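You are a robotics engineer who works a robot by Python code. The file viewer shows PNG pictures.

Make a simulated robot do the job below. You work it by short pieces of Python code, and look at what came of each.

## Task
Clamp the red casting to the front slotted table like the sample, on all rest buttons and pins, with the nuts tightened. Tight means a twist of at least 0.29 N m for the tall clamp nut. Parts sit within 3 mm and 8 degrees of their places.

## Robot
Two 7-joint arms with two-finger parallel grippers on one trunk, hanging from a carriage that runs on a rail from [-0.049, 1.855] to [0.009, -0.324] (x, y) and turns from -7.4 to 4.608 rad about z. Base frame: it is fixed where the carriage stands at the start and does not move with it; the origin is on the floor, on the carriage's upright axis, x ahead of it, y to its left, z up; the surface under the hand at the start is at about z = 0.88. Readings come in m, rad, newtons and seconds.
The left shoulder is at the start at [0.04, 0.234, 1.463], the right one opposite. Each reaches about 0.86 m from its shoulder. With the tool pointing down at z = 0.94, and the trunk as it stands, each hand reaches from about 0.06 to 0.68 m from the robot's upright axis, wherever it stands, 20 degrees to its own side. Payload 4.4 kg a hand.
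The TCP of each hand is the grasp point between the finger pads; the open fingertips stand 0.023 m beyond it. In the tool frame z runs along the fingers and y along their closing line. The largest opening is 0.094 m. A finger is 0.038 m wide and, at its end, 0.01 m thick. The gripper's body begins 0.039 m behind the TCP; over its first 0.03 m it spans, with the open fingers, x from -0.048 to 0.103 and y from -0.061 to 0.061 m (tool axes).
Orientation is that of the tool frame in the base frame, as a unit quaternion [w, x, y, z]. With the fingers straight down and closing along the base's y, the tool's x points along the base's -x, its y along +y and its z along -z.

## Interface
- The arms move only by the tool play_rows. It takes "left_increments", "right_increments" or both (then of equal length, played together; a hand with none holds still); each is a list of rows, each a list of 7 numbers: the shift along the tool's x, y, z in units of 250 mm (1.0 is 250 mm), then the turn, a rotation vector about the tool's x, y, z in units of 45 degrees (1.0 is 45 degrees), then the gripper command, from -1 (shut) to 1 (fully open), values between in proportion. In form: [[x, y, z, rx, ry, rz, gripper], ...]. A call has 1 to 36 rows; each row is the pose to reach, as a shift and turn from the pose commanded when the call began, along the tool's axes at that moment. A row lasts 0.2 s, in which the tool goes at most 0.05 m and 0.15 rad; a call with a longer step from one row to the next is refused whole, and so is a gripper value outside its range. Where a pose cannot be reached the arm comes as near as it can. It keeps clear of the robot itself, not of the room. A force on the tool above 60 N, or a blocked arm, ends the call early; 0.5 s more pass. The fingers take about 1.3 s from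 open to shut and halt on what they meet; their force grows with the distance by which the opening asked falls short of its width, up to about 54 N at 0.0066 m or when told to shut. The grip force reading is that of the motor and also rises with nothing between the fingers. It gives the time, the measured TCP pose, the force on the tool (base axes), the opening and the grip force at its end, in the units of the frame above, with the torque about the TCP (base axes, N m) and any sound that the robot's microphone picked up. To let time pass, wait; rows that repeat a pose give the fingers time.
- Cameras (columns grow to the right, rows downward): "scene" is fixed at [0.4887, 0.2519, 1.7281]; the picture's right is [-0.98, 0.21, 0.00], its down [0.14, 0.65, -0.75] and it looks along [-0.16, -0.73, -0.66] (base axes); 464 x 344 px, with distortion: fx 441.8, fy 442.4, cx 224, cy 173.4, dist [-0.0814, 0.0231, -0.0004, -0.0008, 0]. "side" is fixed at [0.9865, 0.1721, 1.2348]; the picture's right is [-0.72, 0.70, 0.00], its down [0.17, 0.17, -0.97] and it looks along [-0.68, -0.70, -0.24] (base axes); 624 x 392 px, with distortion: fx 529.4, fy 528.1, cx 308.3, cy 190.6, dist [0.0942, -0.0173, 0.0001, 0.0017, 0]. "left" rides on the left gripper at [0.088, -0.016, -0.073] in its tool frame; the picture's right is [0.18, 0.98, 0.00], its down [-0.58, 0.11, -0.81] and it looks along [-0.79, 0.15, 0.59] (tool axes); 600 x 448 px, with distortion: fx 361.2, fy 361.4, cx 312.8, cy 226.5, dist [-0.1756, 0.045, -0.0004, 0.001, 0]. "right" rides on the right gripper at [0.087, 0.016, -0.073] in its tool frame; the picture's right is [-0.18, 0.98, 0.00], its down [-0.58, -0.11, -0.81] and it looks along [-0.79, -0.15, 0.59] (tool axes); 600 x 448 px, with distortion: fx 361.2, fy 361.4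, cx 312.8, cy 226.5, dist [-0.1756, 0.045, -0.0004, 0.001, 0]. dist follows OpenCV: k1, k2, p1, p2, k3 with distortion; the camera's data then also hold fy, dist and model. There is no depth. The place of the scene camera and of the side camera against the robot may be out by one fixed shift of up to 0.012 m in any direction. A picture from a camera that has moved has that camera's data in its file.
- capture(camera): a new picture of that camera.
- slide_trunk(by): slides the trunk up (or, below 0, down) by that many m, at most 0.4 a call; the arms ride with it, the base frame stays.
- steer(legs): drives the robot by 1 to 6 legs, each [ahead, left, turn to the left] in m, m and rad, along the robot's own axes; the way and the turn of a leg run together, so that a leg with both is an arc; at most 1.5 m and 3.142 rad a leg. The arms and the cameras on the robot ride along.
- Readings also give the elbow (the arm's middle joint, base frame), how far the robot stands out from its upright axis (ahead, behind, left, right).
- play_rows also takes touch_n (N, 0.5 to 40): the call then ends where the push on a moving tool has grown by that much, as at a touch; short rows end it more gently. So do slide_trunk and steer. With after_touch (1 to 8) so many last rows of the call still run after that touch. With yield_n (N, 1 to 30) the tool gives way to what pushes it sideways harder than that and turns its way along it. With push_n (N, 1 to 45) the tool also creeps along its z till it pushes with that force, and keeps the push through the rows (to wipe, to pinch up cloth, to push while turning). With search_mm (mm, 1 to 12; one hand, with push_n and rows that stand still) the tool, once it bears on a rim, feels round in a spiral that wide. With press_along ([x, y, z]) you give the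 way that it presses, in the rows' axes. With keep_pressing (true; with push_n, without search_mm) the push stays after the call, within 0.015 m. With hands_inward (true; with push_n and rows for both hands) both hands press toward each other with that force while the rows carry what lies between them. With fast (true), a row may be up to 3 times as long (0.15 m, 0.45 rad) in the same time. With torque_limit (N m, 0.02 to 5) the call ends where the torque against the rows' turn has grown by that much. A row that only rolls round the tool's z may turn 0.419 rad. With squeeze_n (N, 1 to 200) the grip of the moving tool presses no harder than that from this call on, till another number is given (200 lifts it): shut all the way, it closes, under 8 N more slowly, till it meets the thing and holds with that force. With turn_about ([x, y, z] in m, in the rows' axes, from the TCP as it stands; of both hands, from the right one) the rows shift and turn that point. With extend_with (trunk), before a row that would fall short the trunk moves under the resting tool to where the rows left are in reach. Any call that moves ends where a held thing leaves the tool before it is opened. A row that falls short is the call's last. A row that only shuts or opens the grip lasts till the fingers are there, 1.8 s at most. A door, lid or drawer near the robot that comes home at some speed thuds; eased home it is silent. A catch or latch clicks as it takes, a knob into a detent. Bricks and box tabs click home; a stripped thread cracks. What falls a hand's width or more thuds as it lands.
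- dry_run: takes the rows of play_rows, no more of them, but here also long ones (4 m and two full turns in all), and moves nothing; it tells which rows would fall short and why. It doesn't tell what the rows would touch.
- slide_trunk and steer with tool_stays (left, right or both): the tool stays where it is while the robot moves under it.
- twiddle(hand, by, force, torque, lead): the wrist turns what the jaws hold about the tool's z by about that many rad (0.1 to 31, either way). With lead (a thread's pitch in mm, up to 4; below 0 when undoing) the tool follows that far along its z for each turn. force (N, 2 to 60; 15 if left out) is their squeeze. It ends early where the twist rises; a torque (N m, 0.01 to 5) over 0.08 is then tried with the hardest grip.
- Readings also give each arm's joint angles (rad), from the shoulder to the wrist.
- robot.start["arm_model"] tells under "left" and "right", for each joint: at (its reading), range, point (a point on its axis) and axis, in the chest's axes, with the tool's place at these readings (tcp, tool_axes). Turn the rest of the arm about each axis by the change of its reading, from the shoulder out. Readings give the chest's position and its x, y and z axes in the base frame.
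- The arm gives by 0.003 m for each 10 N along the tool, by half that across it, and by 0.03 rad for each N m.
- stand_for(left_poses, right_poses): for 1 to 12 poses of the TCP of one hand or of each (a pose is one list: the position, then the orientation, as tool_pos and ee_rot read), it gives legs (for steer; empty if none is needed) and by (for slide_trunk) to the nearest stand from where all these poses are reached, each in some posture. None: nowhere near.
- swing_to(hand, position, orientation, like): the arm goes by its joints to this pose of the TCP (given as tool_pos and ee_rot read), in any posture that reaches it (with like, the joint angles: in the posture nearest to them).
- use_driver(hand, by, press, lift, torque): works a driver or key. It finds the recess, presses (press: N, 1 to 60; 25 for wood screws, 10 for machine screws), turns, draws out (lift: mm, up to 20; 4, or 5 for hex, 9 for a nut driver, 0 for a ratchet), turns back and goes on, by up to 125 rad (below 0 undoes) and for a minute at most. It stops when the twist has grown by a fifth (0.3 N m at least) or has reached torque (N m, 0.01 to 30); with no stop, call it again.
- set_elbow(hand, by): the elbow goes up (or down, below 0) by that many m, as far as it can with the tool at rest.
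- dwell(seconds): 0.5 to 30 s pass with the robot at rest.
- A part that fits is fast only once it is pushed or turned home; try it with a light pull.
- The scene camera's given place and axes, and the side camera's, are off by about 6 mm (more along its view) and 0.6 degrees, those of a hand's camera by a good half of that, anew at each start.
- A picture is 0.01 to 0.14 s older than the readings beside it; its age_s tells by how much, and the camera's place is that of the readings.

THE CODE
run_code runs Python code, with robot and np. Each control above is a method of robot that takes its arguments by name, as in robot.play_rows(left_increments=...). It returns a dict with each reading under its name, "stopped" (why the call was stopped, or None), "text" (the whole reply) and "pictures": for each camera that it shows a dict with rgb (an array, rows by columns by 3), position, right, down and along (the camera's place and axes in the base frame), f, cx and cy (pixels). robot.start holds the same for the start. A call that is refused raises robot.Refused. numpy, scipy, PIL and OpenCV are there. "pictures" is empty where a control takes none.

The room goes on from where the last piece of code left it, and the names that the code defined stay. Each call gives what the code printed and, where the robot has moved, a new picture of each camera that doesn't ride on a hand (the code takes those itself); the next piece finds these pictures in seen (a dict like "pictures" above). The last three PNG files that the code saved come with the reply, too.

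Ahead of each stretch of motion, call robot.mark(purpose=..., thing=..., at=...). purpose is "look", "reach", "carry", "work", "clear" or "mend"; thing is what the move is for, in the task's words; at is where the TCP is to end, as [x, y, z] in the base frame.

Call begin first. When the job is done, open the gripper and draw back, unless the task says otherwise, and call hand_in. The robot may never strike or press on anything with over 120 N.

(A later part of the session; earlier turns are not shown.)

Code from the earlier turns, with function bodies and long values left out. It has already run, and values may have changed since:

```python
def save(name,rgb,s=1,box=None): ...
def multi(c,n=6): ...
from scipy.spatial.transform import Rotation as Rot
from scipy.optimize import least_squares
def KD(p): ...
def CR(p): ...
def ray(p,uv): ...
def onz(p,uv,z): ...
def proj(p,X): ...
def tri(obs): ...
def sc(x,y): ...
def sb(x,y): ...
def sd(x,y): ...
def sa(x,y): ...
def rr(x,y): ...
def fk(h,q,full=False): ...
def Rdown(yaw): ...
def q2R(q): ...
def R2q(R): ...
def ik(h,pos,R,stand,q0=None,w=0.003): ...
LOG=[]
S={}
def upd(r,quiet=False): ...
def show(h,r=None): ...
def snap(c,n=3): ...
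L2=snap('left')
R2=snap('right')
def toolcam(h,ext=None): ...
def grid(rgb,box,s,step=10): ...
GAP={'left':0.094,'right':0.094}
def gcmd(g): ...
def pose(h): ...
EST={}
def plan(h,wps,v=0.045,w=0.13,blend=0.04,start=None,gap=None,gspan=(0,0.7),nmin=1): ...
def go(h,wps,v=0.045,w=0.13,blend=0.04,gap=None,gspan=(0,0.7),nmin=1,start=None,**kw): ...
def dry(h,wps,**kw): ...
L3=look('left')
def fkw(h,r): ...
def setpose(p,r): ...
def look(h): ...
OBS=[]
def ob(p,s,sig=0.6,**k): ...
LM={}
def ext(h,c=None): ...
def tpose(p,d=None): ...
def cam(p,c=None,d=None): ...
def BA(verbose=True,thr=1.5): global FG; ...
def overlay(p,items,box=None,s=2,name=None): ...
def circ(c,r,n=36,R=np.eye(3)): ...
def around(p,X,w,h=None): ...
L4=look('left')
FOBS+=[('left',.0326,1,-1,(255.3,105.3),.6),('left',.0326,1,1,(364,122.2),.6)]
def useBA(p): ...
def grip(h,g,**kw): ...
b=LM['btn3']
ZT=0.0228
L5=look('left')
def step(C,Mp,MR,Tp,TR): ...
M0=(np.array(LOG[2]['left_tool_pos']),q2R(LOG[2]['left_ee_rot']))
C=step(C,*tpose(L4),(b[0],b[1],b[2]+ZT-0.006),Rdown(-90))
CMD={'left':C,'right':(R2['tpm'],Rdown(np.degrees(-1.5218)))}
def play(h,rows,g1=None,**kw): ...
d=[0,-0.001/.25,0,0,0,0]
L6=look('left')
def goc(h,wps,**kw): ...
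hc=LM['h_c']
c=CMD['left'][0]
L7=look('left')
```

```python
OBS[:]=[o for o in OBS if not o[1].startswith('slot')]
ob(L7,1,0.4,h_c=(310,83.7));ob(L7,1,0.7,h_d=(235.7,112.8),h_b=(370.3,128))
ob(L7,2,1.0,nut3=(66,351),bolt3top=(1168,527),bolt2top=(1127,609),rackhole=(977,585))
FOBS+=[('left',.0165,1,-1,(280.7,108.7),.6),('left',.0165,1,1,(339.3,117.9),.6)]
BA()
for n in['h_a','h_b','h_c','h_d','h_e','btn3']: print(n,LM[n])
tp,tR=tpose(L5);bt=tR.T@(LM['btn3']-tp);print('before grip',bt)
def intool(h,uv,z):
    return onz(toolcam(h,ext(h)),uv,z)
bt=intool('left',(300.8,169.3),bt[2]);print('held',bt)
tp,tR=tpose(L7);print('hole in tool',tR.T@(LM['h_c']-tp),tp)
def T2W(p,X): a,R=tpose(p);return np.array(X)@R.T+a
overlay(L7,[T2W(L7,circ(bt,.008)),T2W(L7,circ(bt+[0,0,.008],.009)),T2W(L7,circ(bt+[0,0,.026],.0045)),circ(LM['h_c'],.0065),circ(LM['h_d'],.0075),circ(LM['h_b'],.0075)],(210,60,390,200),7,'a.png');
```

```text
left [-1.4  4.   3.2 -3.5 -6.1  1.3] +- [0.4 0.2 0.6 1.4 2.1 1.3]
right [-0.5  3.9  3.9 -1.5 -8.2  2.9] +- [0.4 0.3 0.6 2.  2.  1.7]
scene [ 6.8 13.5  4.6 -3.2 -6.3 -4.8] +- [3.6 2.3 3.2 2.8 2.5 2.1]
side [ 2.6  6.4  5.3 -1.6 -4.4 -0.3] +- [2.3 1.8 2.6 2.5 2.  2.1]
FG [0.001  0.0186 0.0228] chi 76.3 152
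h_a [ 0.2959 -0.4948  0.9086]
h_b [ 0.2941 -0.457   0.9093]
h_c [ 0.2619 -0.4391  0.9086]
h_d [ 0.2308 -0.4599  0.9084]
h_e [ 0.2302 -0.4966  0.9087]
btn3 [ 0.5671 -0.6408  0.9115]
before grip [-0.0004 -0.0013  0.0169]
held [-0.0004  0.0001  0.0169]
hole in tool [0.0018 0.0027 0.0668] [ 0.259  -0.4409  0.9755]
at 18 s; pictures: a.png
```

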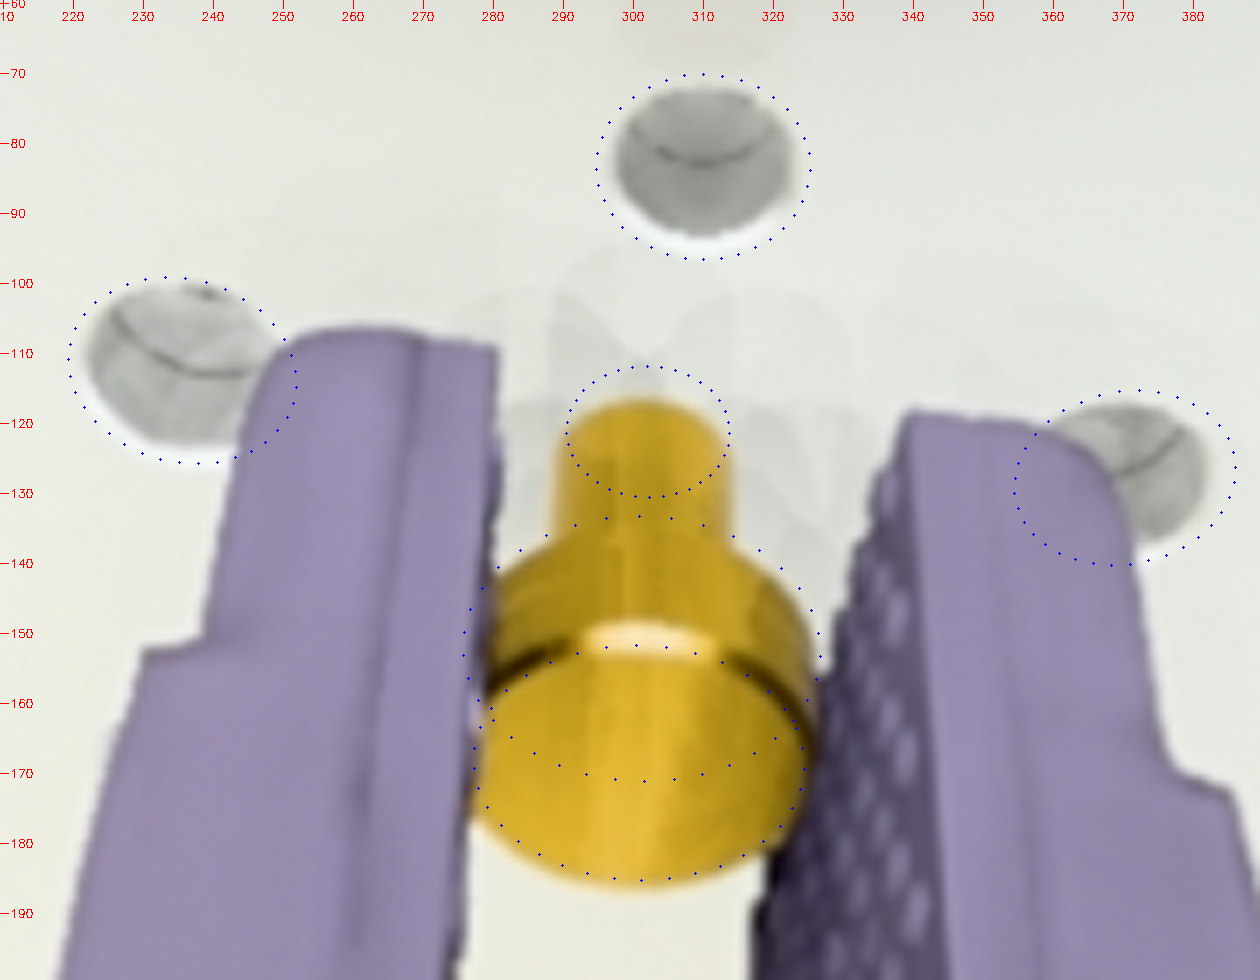

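```python
def gom(h,wps,k=1.0,**kw):
    p,R=pose(h);c,Rc=CMD[h];return go(h,wps,start=(c+k*(p-c),Rc),**kw)
useBA(L7);Rt=Rdown(-90)
tgt=LM['h_c']-Rt@np.array([bt[0],bt[1],0.044])
gom('left',[(tgt,Rt)],k=0.5,v=0.01)
L8=look('left');print(tgt)
overlay(L8,[T2W(L8,circ(bt+[0,0,.022],.0045)),circ(LM['h_c'],.0065),circ(LM['h_d'],.0075),circ(LM['h_b'],.0075)],(210,80,390,200),7,'a.png');
```

```text
t=19.2 stop=None left pos=[0.2615, -0.4386, 0.9531] yaw=-90.0 z=[ 0.003  0.    -1.   ] F=[-0.9, -0.1, 0.6] T=[0.0, 0.03, 0.0] gap=0.0165 gf=26.0 q=[0.555, 1.009, -1.892, 2.239, 0.3, -1.176, 1.58] chest=[0.007, -0.3083, 1.4633]
    err [-0.0016 -0.0007  0.0007] [ 0.    -0.003  0.   ]
pic 13 [ 0.2612 -0.4384  0.9522]
[ 0.2618 -0.4387  0.9526]
at 19 s; pictures: scene, side, a.png
```

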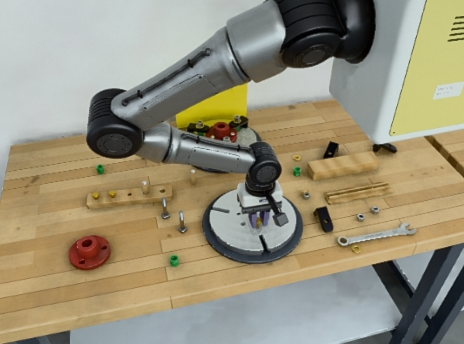

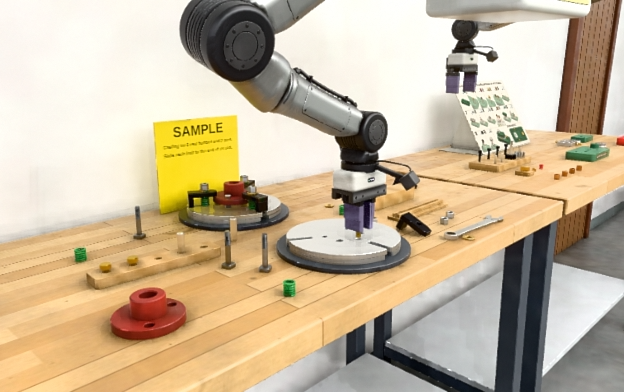

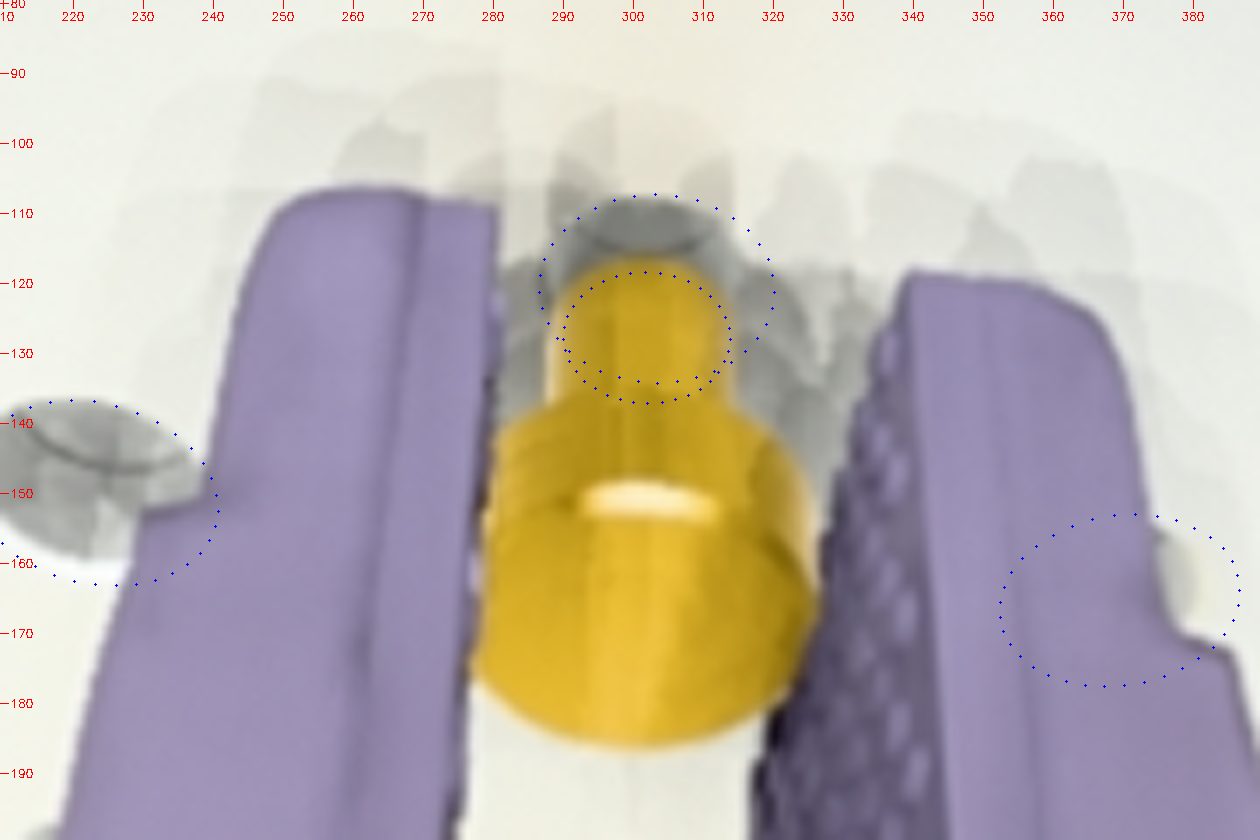

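```python
def rel(h,d,R=None,v=0.005,**kw):
    c,Rc=CMD[h];return go(h,[(c+np.array(d),Rc if R is None else R)],start=(c,Rc),v=v,**kw)
rel('left',[0.0002,-0.0001,-0.024],touch_n=8)
L9=look('left')
overlay(L9,[circ(LM['h_c'],.009)],(190,70,410,230),6,'a.png');
```

```text
t=21.2 stop=stopped in row 7 (left hand): the force on the tool changed by as much as was asked; the commanded pose now lies on the row's line, as far along as the tool got left pos=[0.2615, -0.4384, 0.933] yaw=-90.0 z=[ 0.003  0.    -1.   ] F=[-0.1, 0.0, -0.4] T=[0.02, 0.03, 0.01] gap=0.0165 gf=25.7 q=[0.548, 0.981, -1.906, 2.175, 0.29, -1.134, 1.587] chest=[0.0069, -0.3084, 1.4635]
    err [0. 0. 0.] [-0.    -0.003  0.   ]
    ["stopped in row 7 (left hand): the force on the tool changed by as much as was asked; the commanded pose now lies on the row's line, as far along as the tool got"]
pic 14 [ 0.2617 -0.4385  0.9323]
at 21 s; pictures: scene, side, a.png
```

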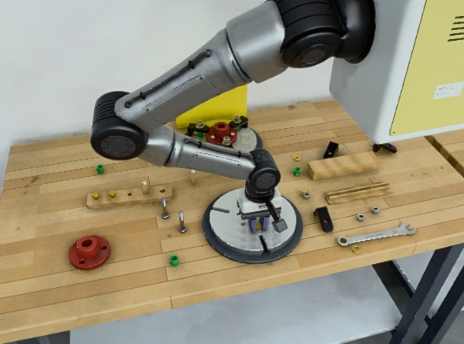

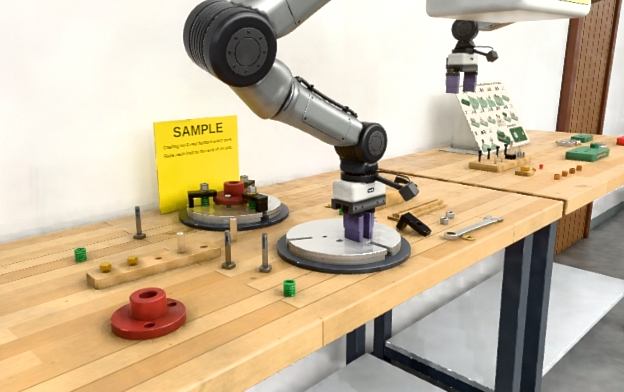

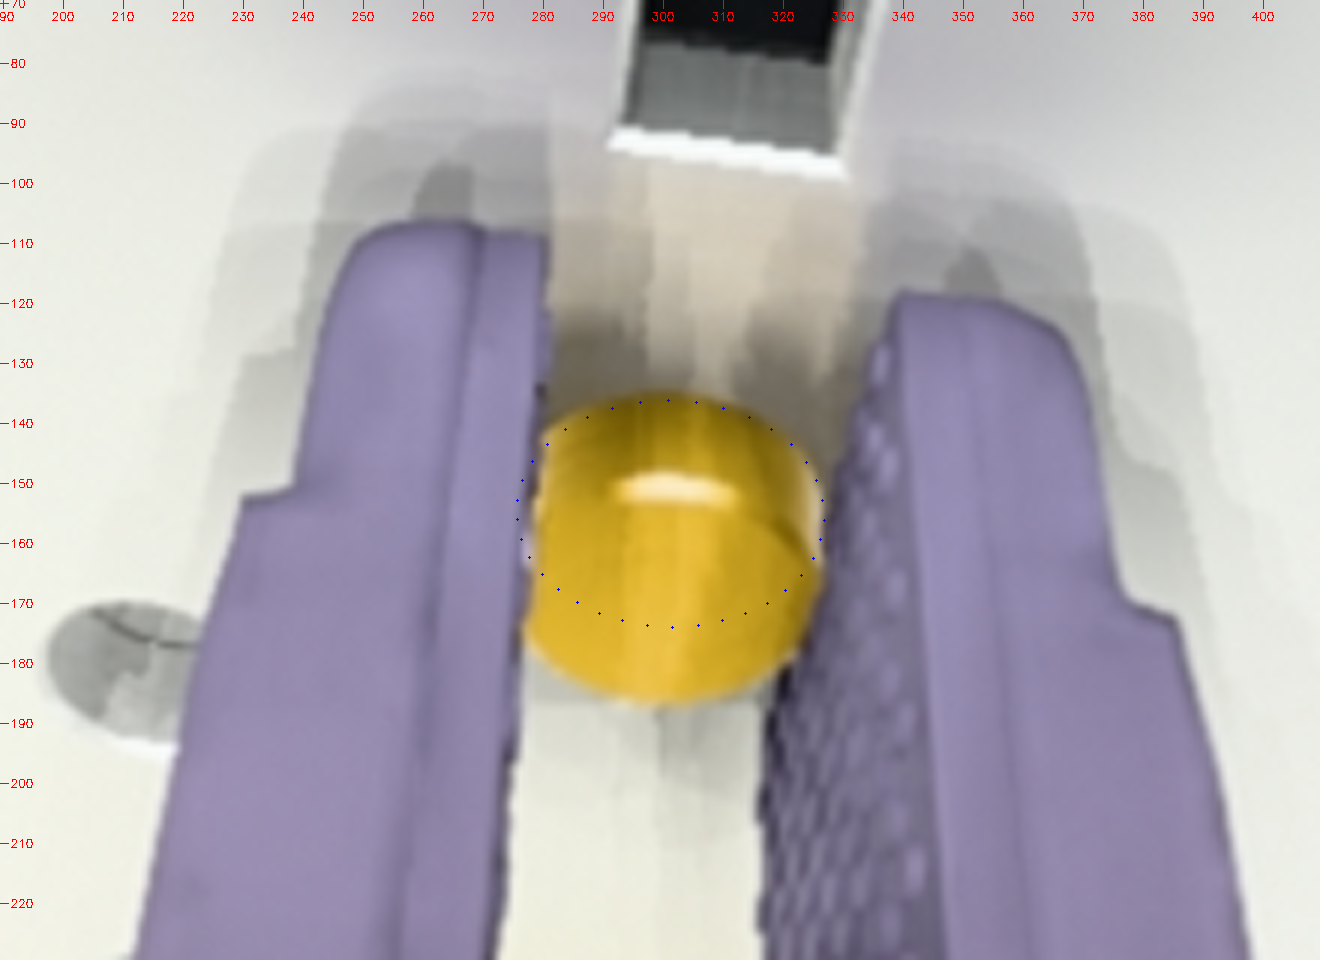

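```python
CMD['left']=(np.array([0.2633,-0.4380,0.9323]),CMD['left'][1])
import re
def play(h,rows,g1=None,**kw):
    c,R=CMD[h]
    r=upd(robot.play_rows(**{h+'_increments':rows},**kw))
    if g1 is not None: GAP[h]=g1
    l=np.array(rows[-1]);CMD[h]=(c+R@l[:3]*.25,R@Rot.from_rotvec(l[3:6]*np.pi/4).as_matrix())
    m=np.array(r[h+'_tool_pos'])
    if r['stopped']:
        k=re.search(r'row (\d+)',r['stopped']);k=int(k.group(1))-1 if k else len(rows)-1;k=min(k,len(rows)-1)
        A=np.vstack([np.zeros(7),rows]);b_=c+R@A[k+1,:3]*.25;j=k
        while j>0 and np.linalg.norm(A[k+1,:3]-A[j,:3])<1e-6: j-=1
        a_=c+R@A[j,:3]*.25;u=(b_-a_)/(np.linalg.norm(b_-a_)+1e-12)
        CMD[h]=(a_+u*((m-a_)@u),R@Rot.from_rotvec(A[k+1,3:6]*np.pi/4).as_matrix())
    if 'push_n' in kw or 'yield_n' in kw: CMD[h]=(m,CMD[h][1])
    show(h);print('    err',(m-CMD[h][0]).round(4),Rot.from_matrix(q2R(r[h+'_ee_rot'])@CMD[h][1].T).as_rotvec().round(3))
    known=('time','left_','right_','trunk travel','robot x','stands out','chest','left joints allow','right joints allow','stopped in')
    ex=[l for l in r['text'].split('\n') if not l.startswith(known)]
    if ex: print('   ',ex)
    return r
def release(h,g,up=0.03,v=0.03):
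    GAP[h]=g;c,R=CMD[h];rows,_=plan(h,[(c+[0,0,up],R)],start=(c,R),v=v)
    return play(h,[[0,0,0,0,0,0,gcmd(g)]]+rows,g)
def leave(h,g,wps,gap=None,**kw):
    GAP[h]=g;rows,g1=plan(h,wps,start=CMD[h],gap=gap,gspan=(0.3,0.8),**kw)
    return play(h,[[0,0,0,0,0,0,gcmd(g)]]+rows,g1)
robot.mark(purpose='clear',thing='rest button',at=[0.262,-0.439,0.97])
grip('left',0.028)
b=LM['btn2'];c=CMD['left'][0]
robot.mark(purpose='reach',thing='rest button',at=[float(b[0]),float(b[1]),0.928])
goc('left',[((c[0],c[1],1.0),Rdown(-90)),((b[0],b[1],1.0),None),((b[0],b[1],0.945),None)],blend=0.04,gap=0.03)
L10=look('left');overlay(L10,['btn1',circ(b,.008),'pinA'],(100,40,480,240),3,'a.png');
```

```text
t=21.9 stop=None left pos=[0.262, -0.4369, 0.9342] yaw=-90.0 z=[ 0.003  0.    -1.   ] F=[-0.7, 0.0, 0.4] T=[0.0, -0.01, -0.03] gap=0.0277 gf=0.0 q=[0.546, 0.983, -1.908, 2.175, 0.286, -1.134, 1.588] chest=[0.007, -0.3084, 1.4636]
    err [-0.0013  0.0011  0.0019] [-0.    -0.003  0.   ]
t=25.1 stop=None left pos=[0.6102, -0.6437, 0.9437] yaw=-90.0 z=[ 0.     0.006 -1.   ] F=[0.4, 0.2, -0.1] T=[0.02, 0.0, -0.01] gap=0.0295 gf=0.0 q=[0.895, 1.216, -1.798, 1.288, 1.573, -0.684, 0.051] chest=[0.007, -0.3082, 1.4638]
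    err [-0.0016 -0.0003 -0.0013] [ 0.006 -0.     0.   ]
pic 15 [ 0.6101 -0.6435  0.9437]
at 25 s; pictures: scene, side, a.png
```

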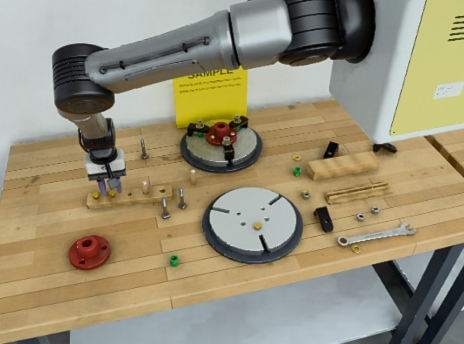

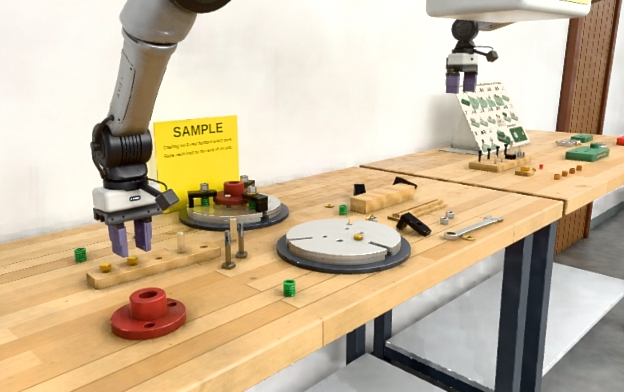

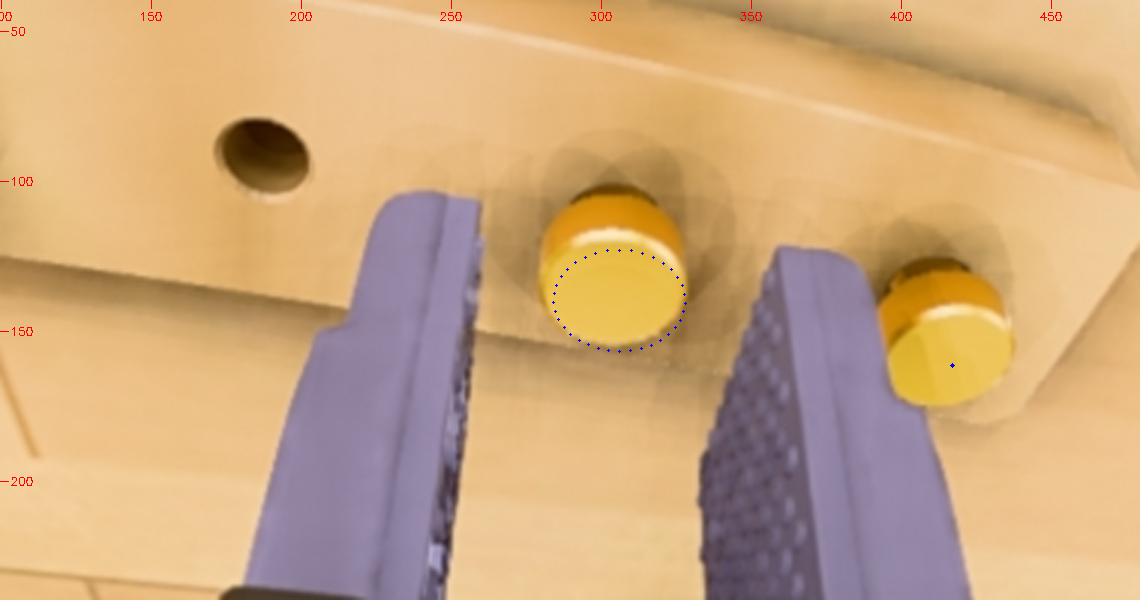

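```python
from scipy.ndimage import map_coordinates,gaussian_filter
def edges(p,c,X,Tn,rng=3.5,ch=None,sign=0):
    uv=proj(c,X);t=proj(c,X+Tn*1e-4)-uv;t/=np.linalg.norm(t,axis=1)[:,None];n=np.c_[t[:,1],-t[:,0]]
    im=p['rgb'].astype(float) if ch is None else (p['rgb'].astype(float)@np.array(ch))[...,None]
    s=np.arange(-rng-1,rng+1.01,.25);g=uv[:,None,:]+s[None,:,None]*n[:,None,:]
    v=np.stack([np.mean([map_coordinates(im[...,k],[g[...,1]+o*t[:,1:2],g[...,0]+o*t[:,0:1]],order=1,mode='nearest') for o in(-.7,0,.7)],0) for k in range(im.shape[2])],-1)
    d=v[:,6:]-v[:,:-6];m=np.linalg.norm(d,axis=2) if not sign else sign*d[...,0];ss=s[3:-3]
    i=(m*np.exp(-(ss/(2*rng))**2)).argmax(1);w=m[np.arange(len(m)),i]
    o=np.array([np.average(ss[max(0,j-3):j+4],weights=np.maximum(m[k,max(0,j-3):j+4],1e-3)**2) for k,j in enumerate(i)])
    return uv+n*o[:,None],n,w
def fitc(p,cen,rings,c=None,rng=4,it=3,ch=None,sign=0,R=np.eye(3),freer=False):
    # rings: (dz, r, from deg, to deg) in frame R; the centre moves in R's xy plane
    c=c or cam(p);cen=np.array(cen,float);dr=0
    A=[np.radians(np.linspace(a,b,max(4,int(abs(b-a)/8)))) for _,_,a,b in rings]
    U=np.vstack([np.c_[np.cos(a),np.sin(a),0*a] for a in A])@R.T;Tn=np.vstack([np.c_[-np.sin(a),np.cos(a),0*a] for a in A])@R.T
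    X0=np.vstack([np.c_[r*np.cos(a),r*np.sin(a),0*a+dz] for (dz,r,_,_),a in zip(rings,A)])@R.T
    for k in range(it):
        e,n,w=edges(p,c,cen+X0+dr*U,Tn,max(1.5,rng/(k+1)),ch,sign);w=np.clip(w/np.median(w),0.05,1)
        f=lambda x:w*((proj(c,cen+R@[x[0]/1e3,x[1]/1e3,0]+X0+(dr+freer*x[2]/1e3)*U)-e)*n).sum(1)
        s=least_squares(f,[0,0,0.],loss='soft_l1',f_scale=.4);cen=cen+R@[s.x[0]/1e3,s.x[1]/1e3,0];dr+=freer*s.x[2]/1e3
    print('   fit',cen,'dr %.2f'%(dr*1e3),'rms %.2f'%np.sqrt(np.mean(s.fun**2)),'uv',proj(c,cen).round(1));return cen
BT=[(-.001,.009,200,340),(-.007,.009,50,130)]
for p,n in((L4,'btn3'),(L5,'btn3'),(L10,'btn2')):
    x=fitc(p,LM[n],BT)
ob(L10,1,.5,btn2=proj(cam(L10),x))
b=x
gom('left',[((b[0],b[1],b[2]+ZT-0.0055),Rdown(-90))],k=0.5,v=0.012,gap=0.026)
grip('left',0.0,squeeze_n=30)
L11=look('left')
tp,tR=tpose(L11);x=fitc(L11,b,BT);print(tR.T@(x-tp))
overlay(L11,[circ(x,.008)],(230,100,370,210),5,'a.png');
```

```text
fit [ 0.5673 -0.6409  0.9115] dr 0.00 rms 0.69 uv [311.7 133.8]
   fit [ 0.5672 -0.6408  0.9115] dr 0.00 rms 0.72 uv [296.8 169. ]
   fit [ 0.6108 -0.642   0.9119] dr 0.00 rms 0.56 uv [304.2 137.2]
t=26.1 stop=None left pos=[0.6111, -0.6432, 0.9296] yaw=-90.0 z=[ 0.001  0.004 -1.   ] F=[-0.1, 0.2, 0.5] T=[0.02, -0.01, 0.01] gap=0.0262 gf=0.0 q=[0.866, 1.187, -1.794, 1.244, 1.59, -0.66, 0.031] chest=[0.0071, -0.3083, 1.4638]
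    err [-0.0006 -0.0012 -0.0002] [ 0.004 -0.001  0.   ]
t=27.2 stop=None left pos=[0.611, -0.6434, 0.9295] yaw=-90.0 z=[ 0.001  0.004 -1.   ] F=[-0.3, 0.5, 1.0] T=[0.03, 0.0, 0.02] gap=0.0168 gf=25.8 q=[0.866, 1.185, -1.794, 1.244, 1.59, -0.66, 0.031] chest=[0.007, -0.3084, 1.4638]
    err [-0.0007 -0.0014 -0.0003] [ 0.004 -0.001  0.   ]
pic 16 [ 0.6105 -0.6435  0.9295]
   fit [ 0.6108 -0.6435  0.9119] dr 0.00 rms 0.77 uv [301.5 167.3]
[-0.0001  0.0003  0.0176]
at 27 s; pictures: scene, side, a.png
```

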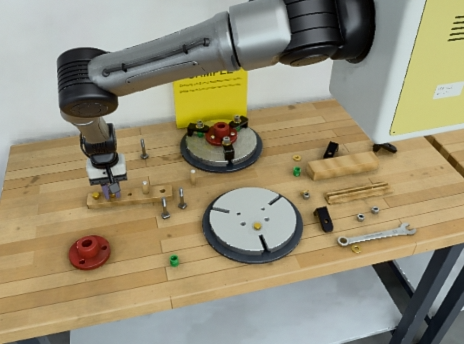

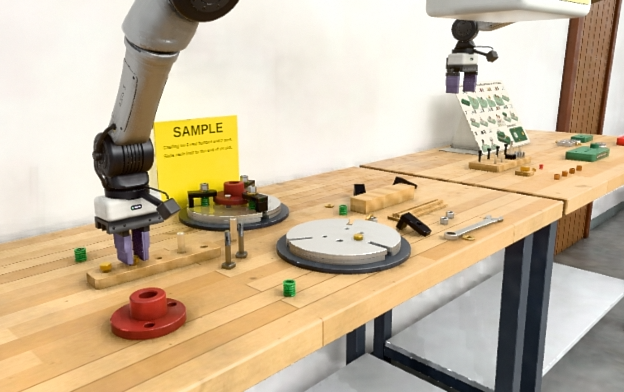

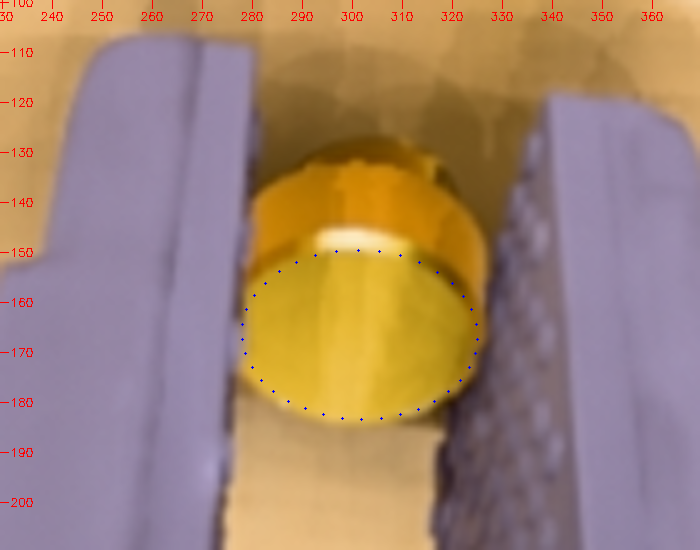

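```python
bt=tR.T@(x-tp)
def carry(h,name,tgt,R,zs,final=None,**kw):
    c=CMD[h][0];robot.mark(purpose='carry',thing=name,at=[float(v) for v in (tgt if final is None else final)])
    return goc(h,[((c[0],c[1],zs),None),((tgt[0],tgt[1],zs),R),(tgt,R)],**kw)
ha=LM['h_a'];carry('left','rest button',(ha[0]+0.001,ha[1],0.964),Rdown(-90),1.012,final=(ha[0],ha[1],0.933),blend=0.04)
L12=look('left')
HS=[(-.001,.0055,0,359)]
def holefit(p,n,r):
    return fitc(p,LM[n],[(-.001,r,190,350),(0,r+.001,60,120),(-.001,r,0,25),(-.001,r,155,180)],ch=[.3,.4,.3],sign=1)
x7=holefit(L7,'h_c',.0055);x=holefit(L12,'h_a',.0055)
overlay(L12,[circ(x,.0065),circ(LM['h_b'],.0075),circ(LM['h_e'],.0065),circ(LM['h_d'],.0075),circ(LM['h_c']+[0,0,.007],.008)],(60,0,500,220),3,'a.png');
```

```text
t=30.0 stop=None left pos=[0.2932, -0.4952, 0.9618] yaw=-90.0 z=[ 0.     0.006 -1.   ] F=[-0.1, -0.6, 0.3] T=[-0.01, 0.02, -0.01] gap=0.0168 gf=25.5 q=[0.688, 1.07, -1.864, 2.187, 0.487, -1.086, 1.433] chest=[0.0086, -0.309, 1.4657]
    err [-0.0037 -0.0004 -0.0022] [ 0.006 -0.     0.   ]
pic 17 [ 0.2938 -0.4954  0.9617]
   fit [ 0.262  -0.4407  0.9086] dr 0.00 rms 0.38 uv [309.7  87. ]
   fit [ 0.2951 -0.4963  0.9086] dr 0.00 rms 0.72 uv [305.3 108. ]
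at 30 s; pictures: scene, side, a.png
```

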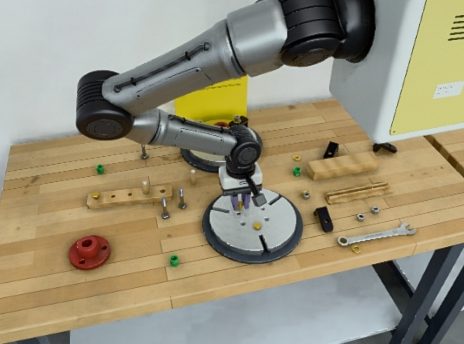

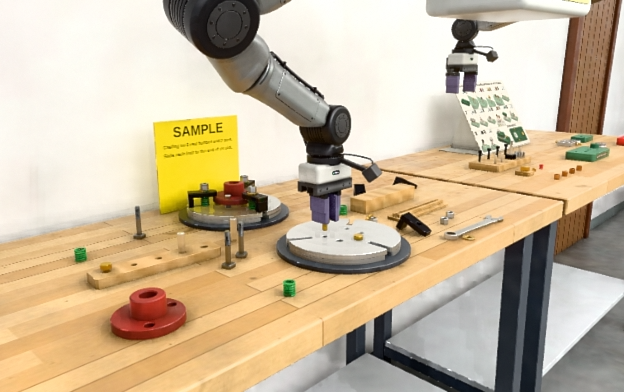

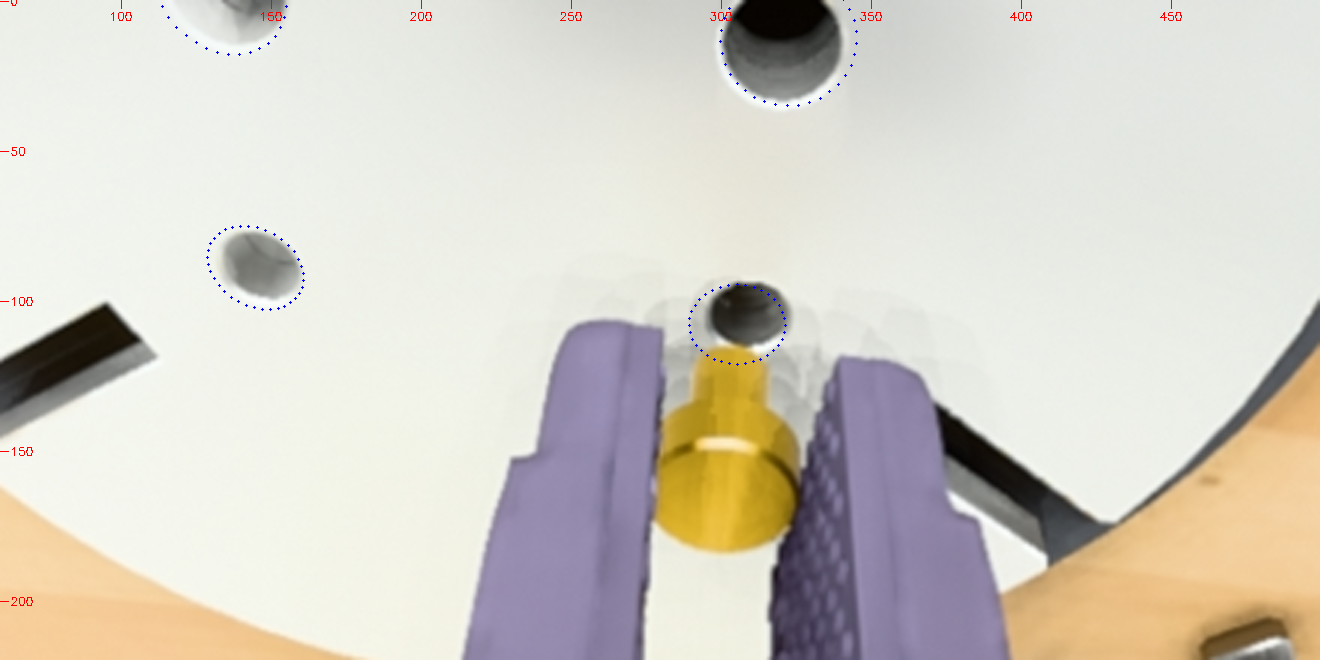

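```python
def holefit(p,n,r,**k):
    return fitc(p,LM[n],[(-.001,r,190,350),(0,r+.001,65,115)],ch=[.3,.4,.3],sign=-1,**k)
x7=holefit(L7,'h_c',.0055);x=holefit(L12,'h_a',.0055);xe=holefit(L12,'h_e',.0055);xb=fitc(L12,LM['h_b'],[(-.001,.0065,180,360)],ch=[.3,.4,.3],sign=-1)
c=cam(L12);ob(L12,1,.4,h_a=proj(c,x),h_e=proj(c,xe));ob(L12,1,.6,h_b=proj(c,xb));ob(L7,1,.4,h_c=proj(cam(L7),x7))
BA(False)
for n in['h_a','h_b','h_c','h_d','h_e']: print(n,LM[n])
overlay(L12,[circ(LM['h_a'],.0065),circ(LM['h_b'],.0075),circ(LM['h_e'],.0065),circ(LM['h_a']-[0,0,.001],.0055)],(120,0,360,140),5,'a.png');
tp,tR=tpose(L12);print(tR.T@(LM['h_a']-tp),bt)
```

```text
fit [ 0.2619 -0.439   0.9086] dr 0.00 rms 0.49 uv [310.1  83.6]
   fit [ 0.2965 -0.4948  0.9086] dr 0.00 rms 0.77 uv [309.2 105.4]
   fit [ 0.2306 -0.4965  0.9087] dr 0.00 rms 0.70 uv [145.7  89. ]
   fit [ 0.2936 -0.4579  0.9093] dr 0.00 rms 0.15 uv [320.3  15.9]
FG [0.001  0.0186 0.0228] chi 86.7 160
h_a [ 0.2965 -0.4946  0.9086]
h_b [ 0.2937 -0.4578  0.909 ]
h_c [ 0.2618 -0.439   0.9088]
h_d [ 0.2308 -0.4598  0.9085]
h_e [ 0.2305 -0.4965  0.9085]
[0.0003 0.0027 0.0531] [-0.0001  0.0003  0.0176]
at 30 s; pictures: a.png
```

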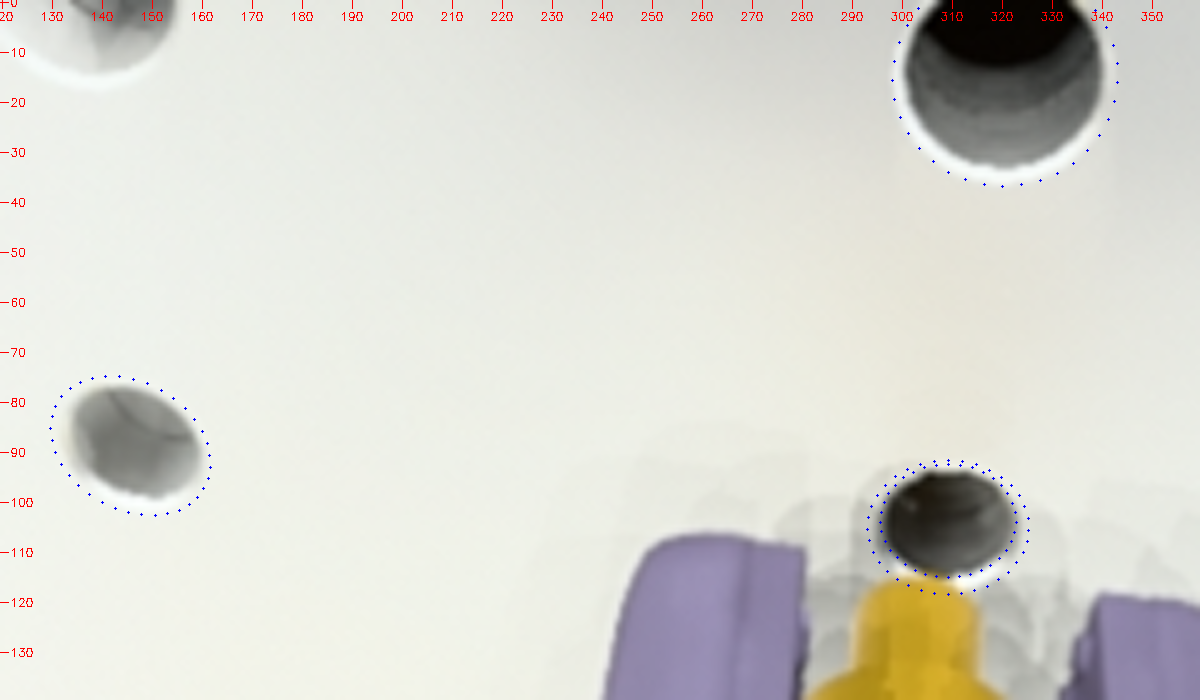

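```python
def insert(h,p,hole,off,zmid,zend,R=None,k=0.55,touch=8,v=0.005,**kw):
    # off: the held part's axis point in the tool frame
    useBA(p);tp,tR=tpose(p);R=CMD[h][1] if R is None else R
    Ra=tR@CMD[h][1].T@R;o=Ra@np.array(off);xy=np.array(hole)[:2]-o[:2]
    return gom(h,[((xy[0],xy[1],zmid),R),((xy[0],xy[1],zend),R)],k=k,v=v,blend=0.003,touch_n=touch,**kw)
insert('left',L12,LM['h_a'],[0,0.0006,0.04],0.955,0.929)
L13=look('left')
overlay(L13,[circ(LM['h_a'],.009)],(190,70,410,230),4,'a.png');
```

```text
t=32.6 stop=stopped in row 9 (left hand): the force on the tool changed by as much as was asked; the commanded pose now lies on the row's line, as far along as the tool got left pos=[0.2951, -0.4951, 0.9338] yaw=-90.0 z=[ 0.001  0.004 -1.   ] F=[-0.2, -0.3, 0.4] T=[-0.03, 0.03, 0.0] gap=0.0168 gf=25.5 q=[0.668, 1.035, -1.887, 2.101, 0.466, -1.03, 1.44] chest=[0.0084, -0.3089, 1.4626]
    err [-0.0025 -0.0005  0.    ] [ 0.004 -0.001  0.   ]
pic 18 [ 0.2962 -0.4952  0.9333]
at 33 s; pictures: scene, side, a.png
```

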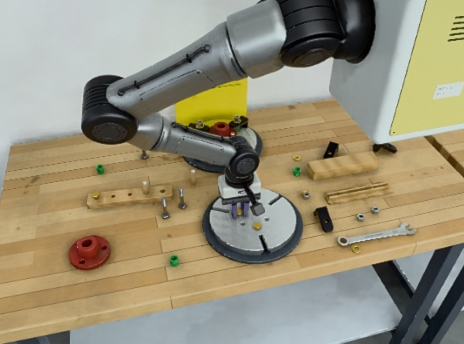

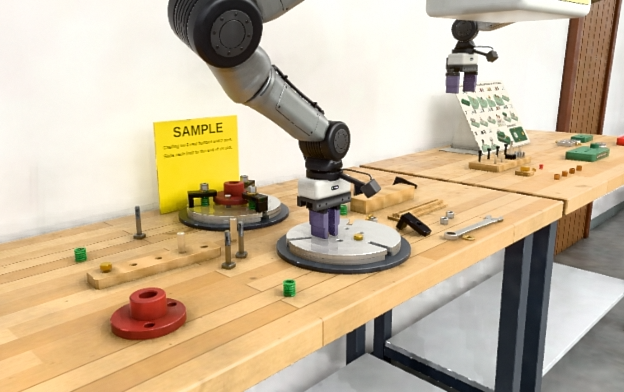

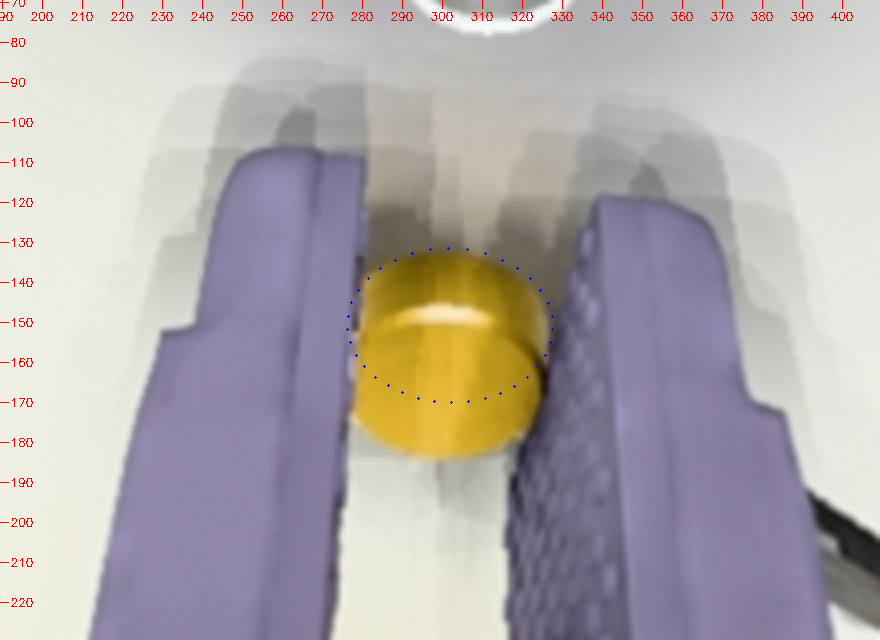

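```python
def fetch(h,name,prev,g_open,hover,R,zs,final,gap=None,**kw):
    c=CMD[h][0]
    if prev:
        robot.mark(purpose='clear',thing=prev,at=[float(c[0]),float(c[1]),float(zs)]);grip(h,g_open)
    robot.mark(purpose='reach',thing=name,at=[float(v) for v in final])
    return goc(h,[((c[0],c[1],zs),None),((hover[0],hover[1],zs),R),(hover,R)],gap=gap,gspan=(.25,.8),**kw)
b=LM['btn1']
fetch('left','rest button','rest button',0.028,(b[0],b[1],0.945),Rdown(-90),1.0,(b[0],b[1],0.929),gap=0.03)
L14=look('left');b=fitc(L14,b,BT);ob(L14,1,.5,btn1=proj(cam(L14),b))
assert np.linalg.norm(b-LM['btn1'])<0.003
gom('left',[((b[0],b[1],b[2]+ZT-0.0058),Rdown(-90))],k=0.5,v=0.012,gap=0.026)
grip('left',0.0,squeeze_n=30)
L15=look('left')
tp,tR=tpose(L15);x=fitc(L15,b,BT);bt=tR.T@(x-tp);print(bt)
overlay(L15,[circ(x,.008)],(230,100,370,210),4,'b.png');
assert 0.015<S['left_finger_gap']<0.018
he=LM['h_e'];carry('left','rest button',(he[0]+0.001,he[1],0.966),Rdown(-90),1.012,final=(he[0],he[1],0.933),blend=0.04)
L16=look('left');x=holefit(L16,'h_e',.0055)
tp,tR=tpose(L16);print(tR.T@(x-tp),bt)
overlay(L16,[circ(x,.0065),circ(LM['h_b'],.0075),circ(LM['h_d'],.0075),circ(LM['h_a']+[0,0,.007],.008)],(220,0,500,200),4,'a.png');
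```

```text
t=33.3 stop=None left pos=[0.2951, -0.4951, 0.9338] yaw=-90.0 z=[ 0.001  0.004 -1.   ] F=[0.3, 0.0, 0.6] T=[0.0, 0.0, 0.02] gap=0.0279 gf=0.0 q=[0.668, 1.035, -1.887, 2.101, 0.466, -1.03, 1.44] chest=[0.0084, -0.3089, 1.4627]
    err [-0.0025 -0.0005  0.    ] [ 0.004 -0.001  0.   ]
t=36.3 stop=None left pos=[0.6544, -0.6462, 0.9437] yaw=-89.8 z=[ 0.    -0.006 -1.   ] F=[-0.5, -0.3, 0.9] T=[-0.01, 0.01, 0.01] gap=0.0297 gf=0.2 q=[0.864, 1.204, -1.756, 1.136, 1.724, -0.695, -0.161] chest=[0.0072, -0.3074, 1.4624]
    err [-0.0017 -0.0007 -0.0013] [-0.006  0.     0.003]
pic 19 [ 0.6535 -0.6459  0.9436]
   fit [ 0.6559 -0.6464  0.9115] dr 0.00 rms 0.70 uv [308.  140.7]
t=37.3 stop=None left pos=[0.6549, -0.6464, 0.9281] yaw=-89.8 z=[ 0.003 -0.006 -1.   ] F=[-0.3, -1.0, -0.4] T=[0.03, 0.0, -0.01] gap=0.0264 gf=0.0 q=[0.848, 1.157, -1.784, 1.063, 1.787, -0.663, -0.213] chest=[0.0088, -0.3086, 1.4652]
    err [-0.0024 -0.0002 -0.0011] [-0.006 -0.003  0.003]
t=38.3 stop=None left pos=[0.6548, -0.6464, 0.9279] yaw=-89.8 z=[ 0.001 -0.004 -1.   ] F=[0.5, -0.6, 0.3] T=[-0.01, 0.0, -0.01] gap=0.0167 gf=25.7 q=[0.848, 1.157, -1.782, 1.061, 1.789, -0.665, -0.215] chest=[0.0087, -0.3086, 1.4652]
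    err [-0.0025 -0.0002 -0.0013] [-0.004 -0.001  0.003]
pic 20 [ 0.6555 -0.6461  0.9276]
   fit [ 0.6556 -0.6458  0.9115] dr 0.00 rms 0.67 uv [301.1 169.4]
[0.0004 0.0001 0.0161]
t=41.7 stop=None left pos=[0.2259, -0.4952, 0.9658] yaw=-89.8 z=[ 0.001 -0.004 -1.   ] F=[0.4, 0.0, -0.2] T=[0.02, 0.0, -0.02] gap=0.0167 gf=26.3 q=[0.682, 0.895, -1.868, 2.211, 0.463, -1.244, 1.569] chest=[0.0081, -0.3073, 1.4632]
    err [-0.0056  0.0013 -0.0002] [-0.004 -0.001  0.003]
pic 21 [ 0.2261 -0.495   0.9649]
   fit [ 0.2305 -0.497   0.9085] dr 0.00 rms 0.63 uv [312.3 105.5]
[-0.0018  0.0044  0.0564] [0.0004 0.0001 0.0161]
at 42 s; pictures: scene, side, b.png, a.png
```

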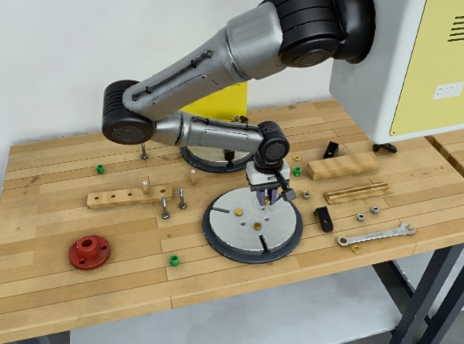

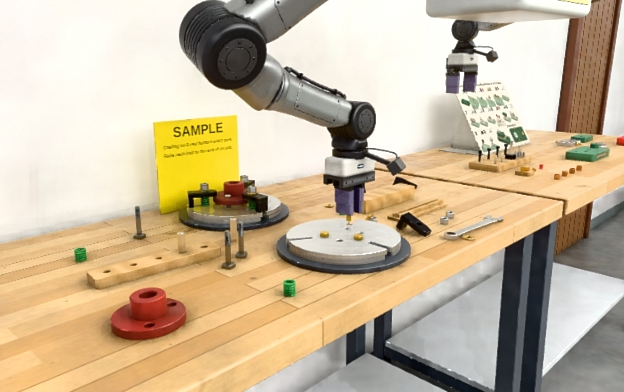

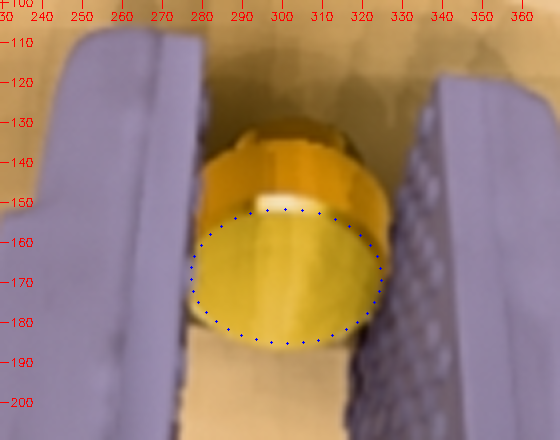

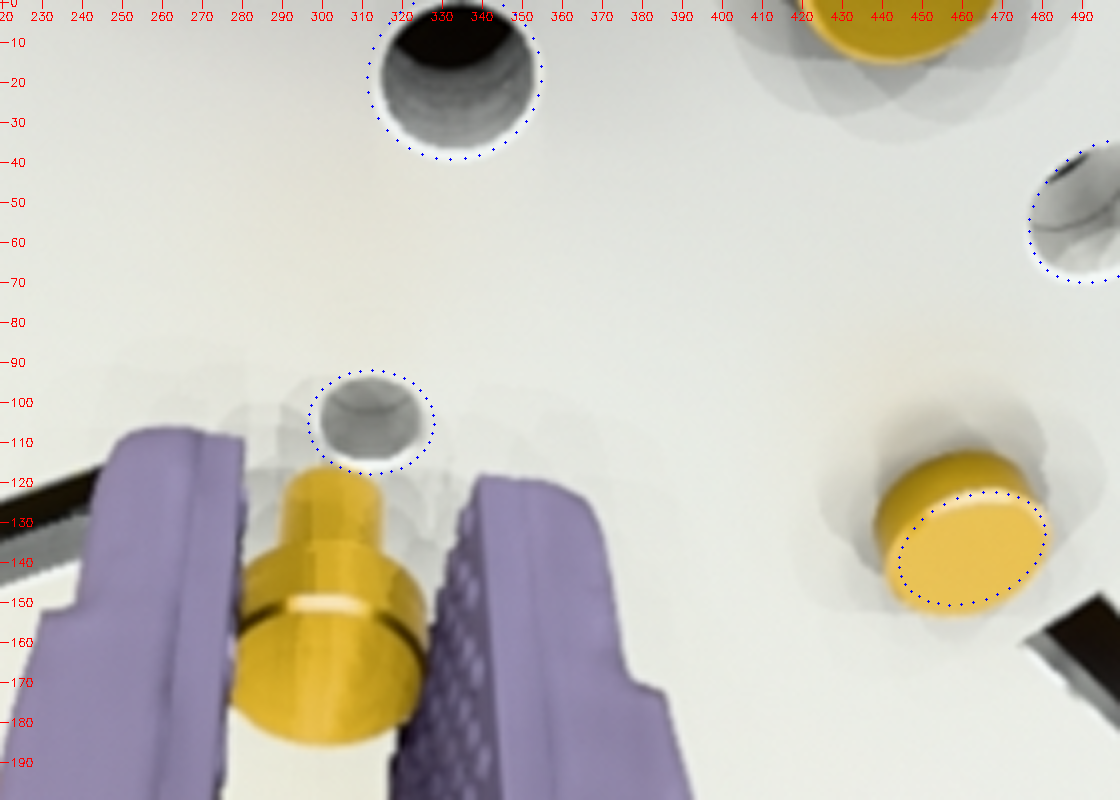

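```python
ob(L16,1,.4,h_e=proj(cam(L16),x))
xd=fitc(L16,LM['h_d'],[(-.001,.0065,180,360)],ch=[.3,.4,.3],sign=-1);ob(L16,1,.5,h_d=proj(cam(L16),xd))
xb=fitc(L16,LM['h_b'],[(-.001,.0065,180,290)],ch=[.3,.4,.3],sign=-1);ob(L16,1,1,h_b=proj(cam(L16),xb))
BA(False);useBA(L16)
for n in['h_a','h_b','h_c','h_d','h_e']: print(n,LM[n])
he=LM['h_e']
gom('left',[((he[0]-0.0003,he[1],0.9535),Rdown(-90))],k=0.7,v=0.008)
L17=look('left');print(L17['tRm'].T@(he-L17['tpm']))
overlay(L17,[circ(he,.0065),circ(LM['h_d'],.0075)],(240,10,380,160),6,'a.png');
```

```text
fit [ 0.2312 -0.4603  0.9085] dr 0.00 rms 0.19 uv [334.   20.7]
   fit [ 0.2933 -0.4583  0.909 ] dr 0.00 rms 0.27 uv [494.6  53.8]
FG [0.001  0.0186 0.0228] chi 90.2 168
  res 12 h_b [-1.8  0.7]
h_a [ 0.2964 -0.4947  0.9086]
h_b [ 0.2937 -0.4581  0.9087]
h_c [ 0.2619 -0.4391  0.9087]
h_d [ 0.2311 -0.46    0.9086]
h_e [ 0.2304 -0.4967  0.9086]
t=42.9 stop=None left pos=[0.231, -0.4992, 0.9542] yaw=-89.8 z=[ 0.003 -0.006 -1.   ] F=[-0.8, 0.0, -0.8] T=[-0.02, -0.02, 0.0] gap=0.0167 gf=26.0 q=[0.693, 0.894, -1.888, 2.175, 0.463, -1.204, 1.564] chest=[0.0082, -0.3073, 1.4636]
    err [-0.003  -0.0013 -0.0001] [-0.006 -0.003  0.003]
pic 22 [ 0.2315 -0.4983  0.9544]
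[ 0.0018 -0.0011  0.0458]
at 43 s; pictures: scene, side, a.png
```

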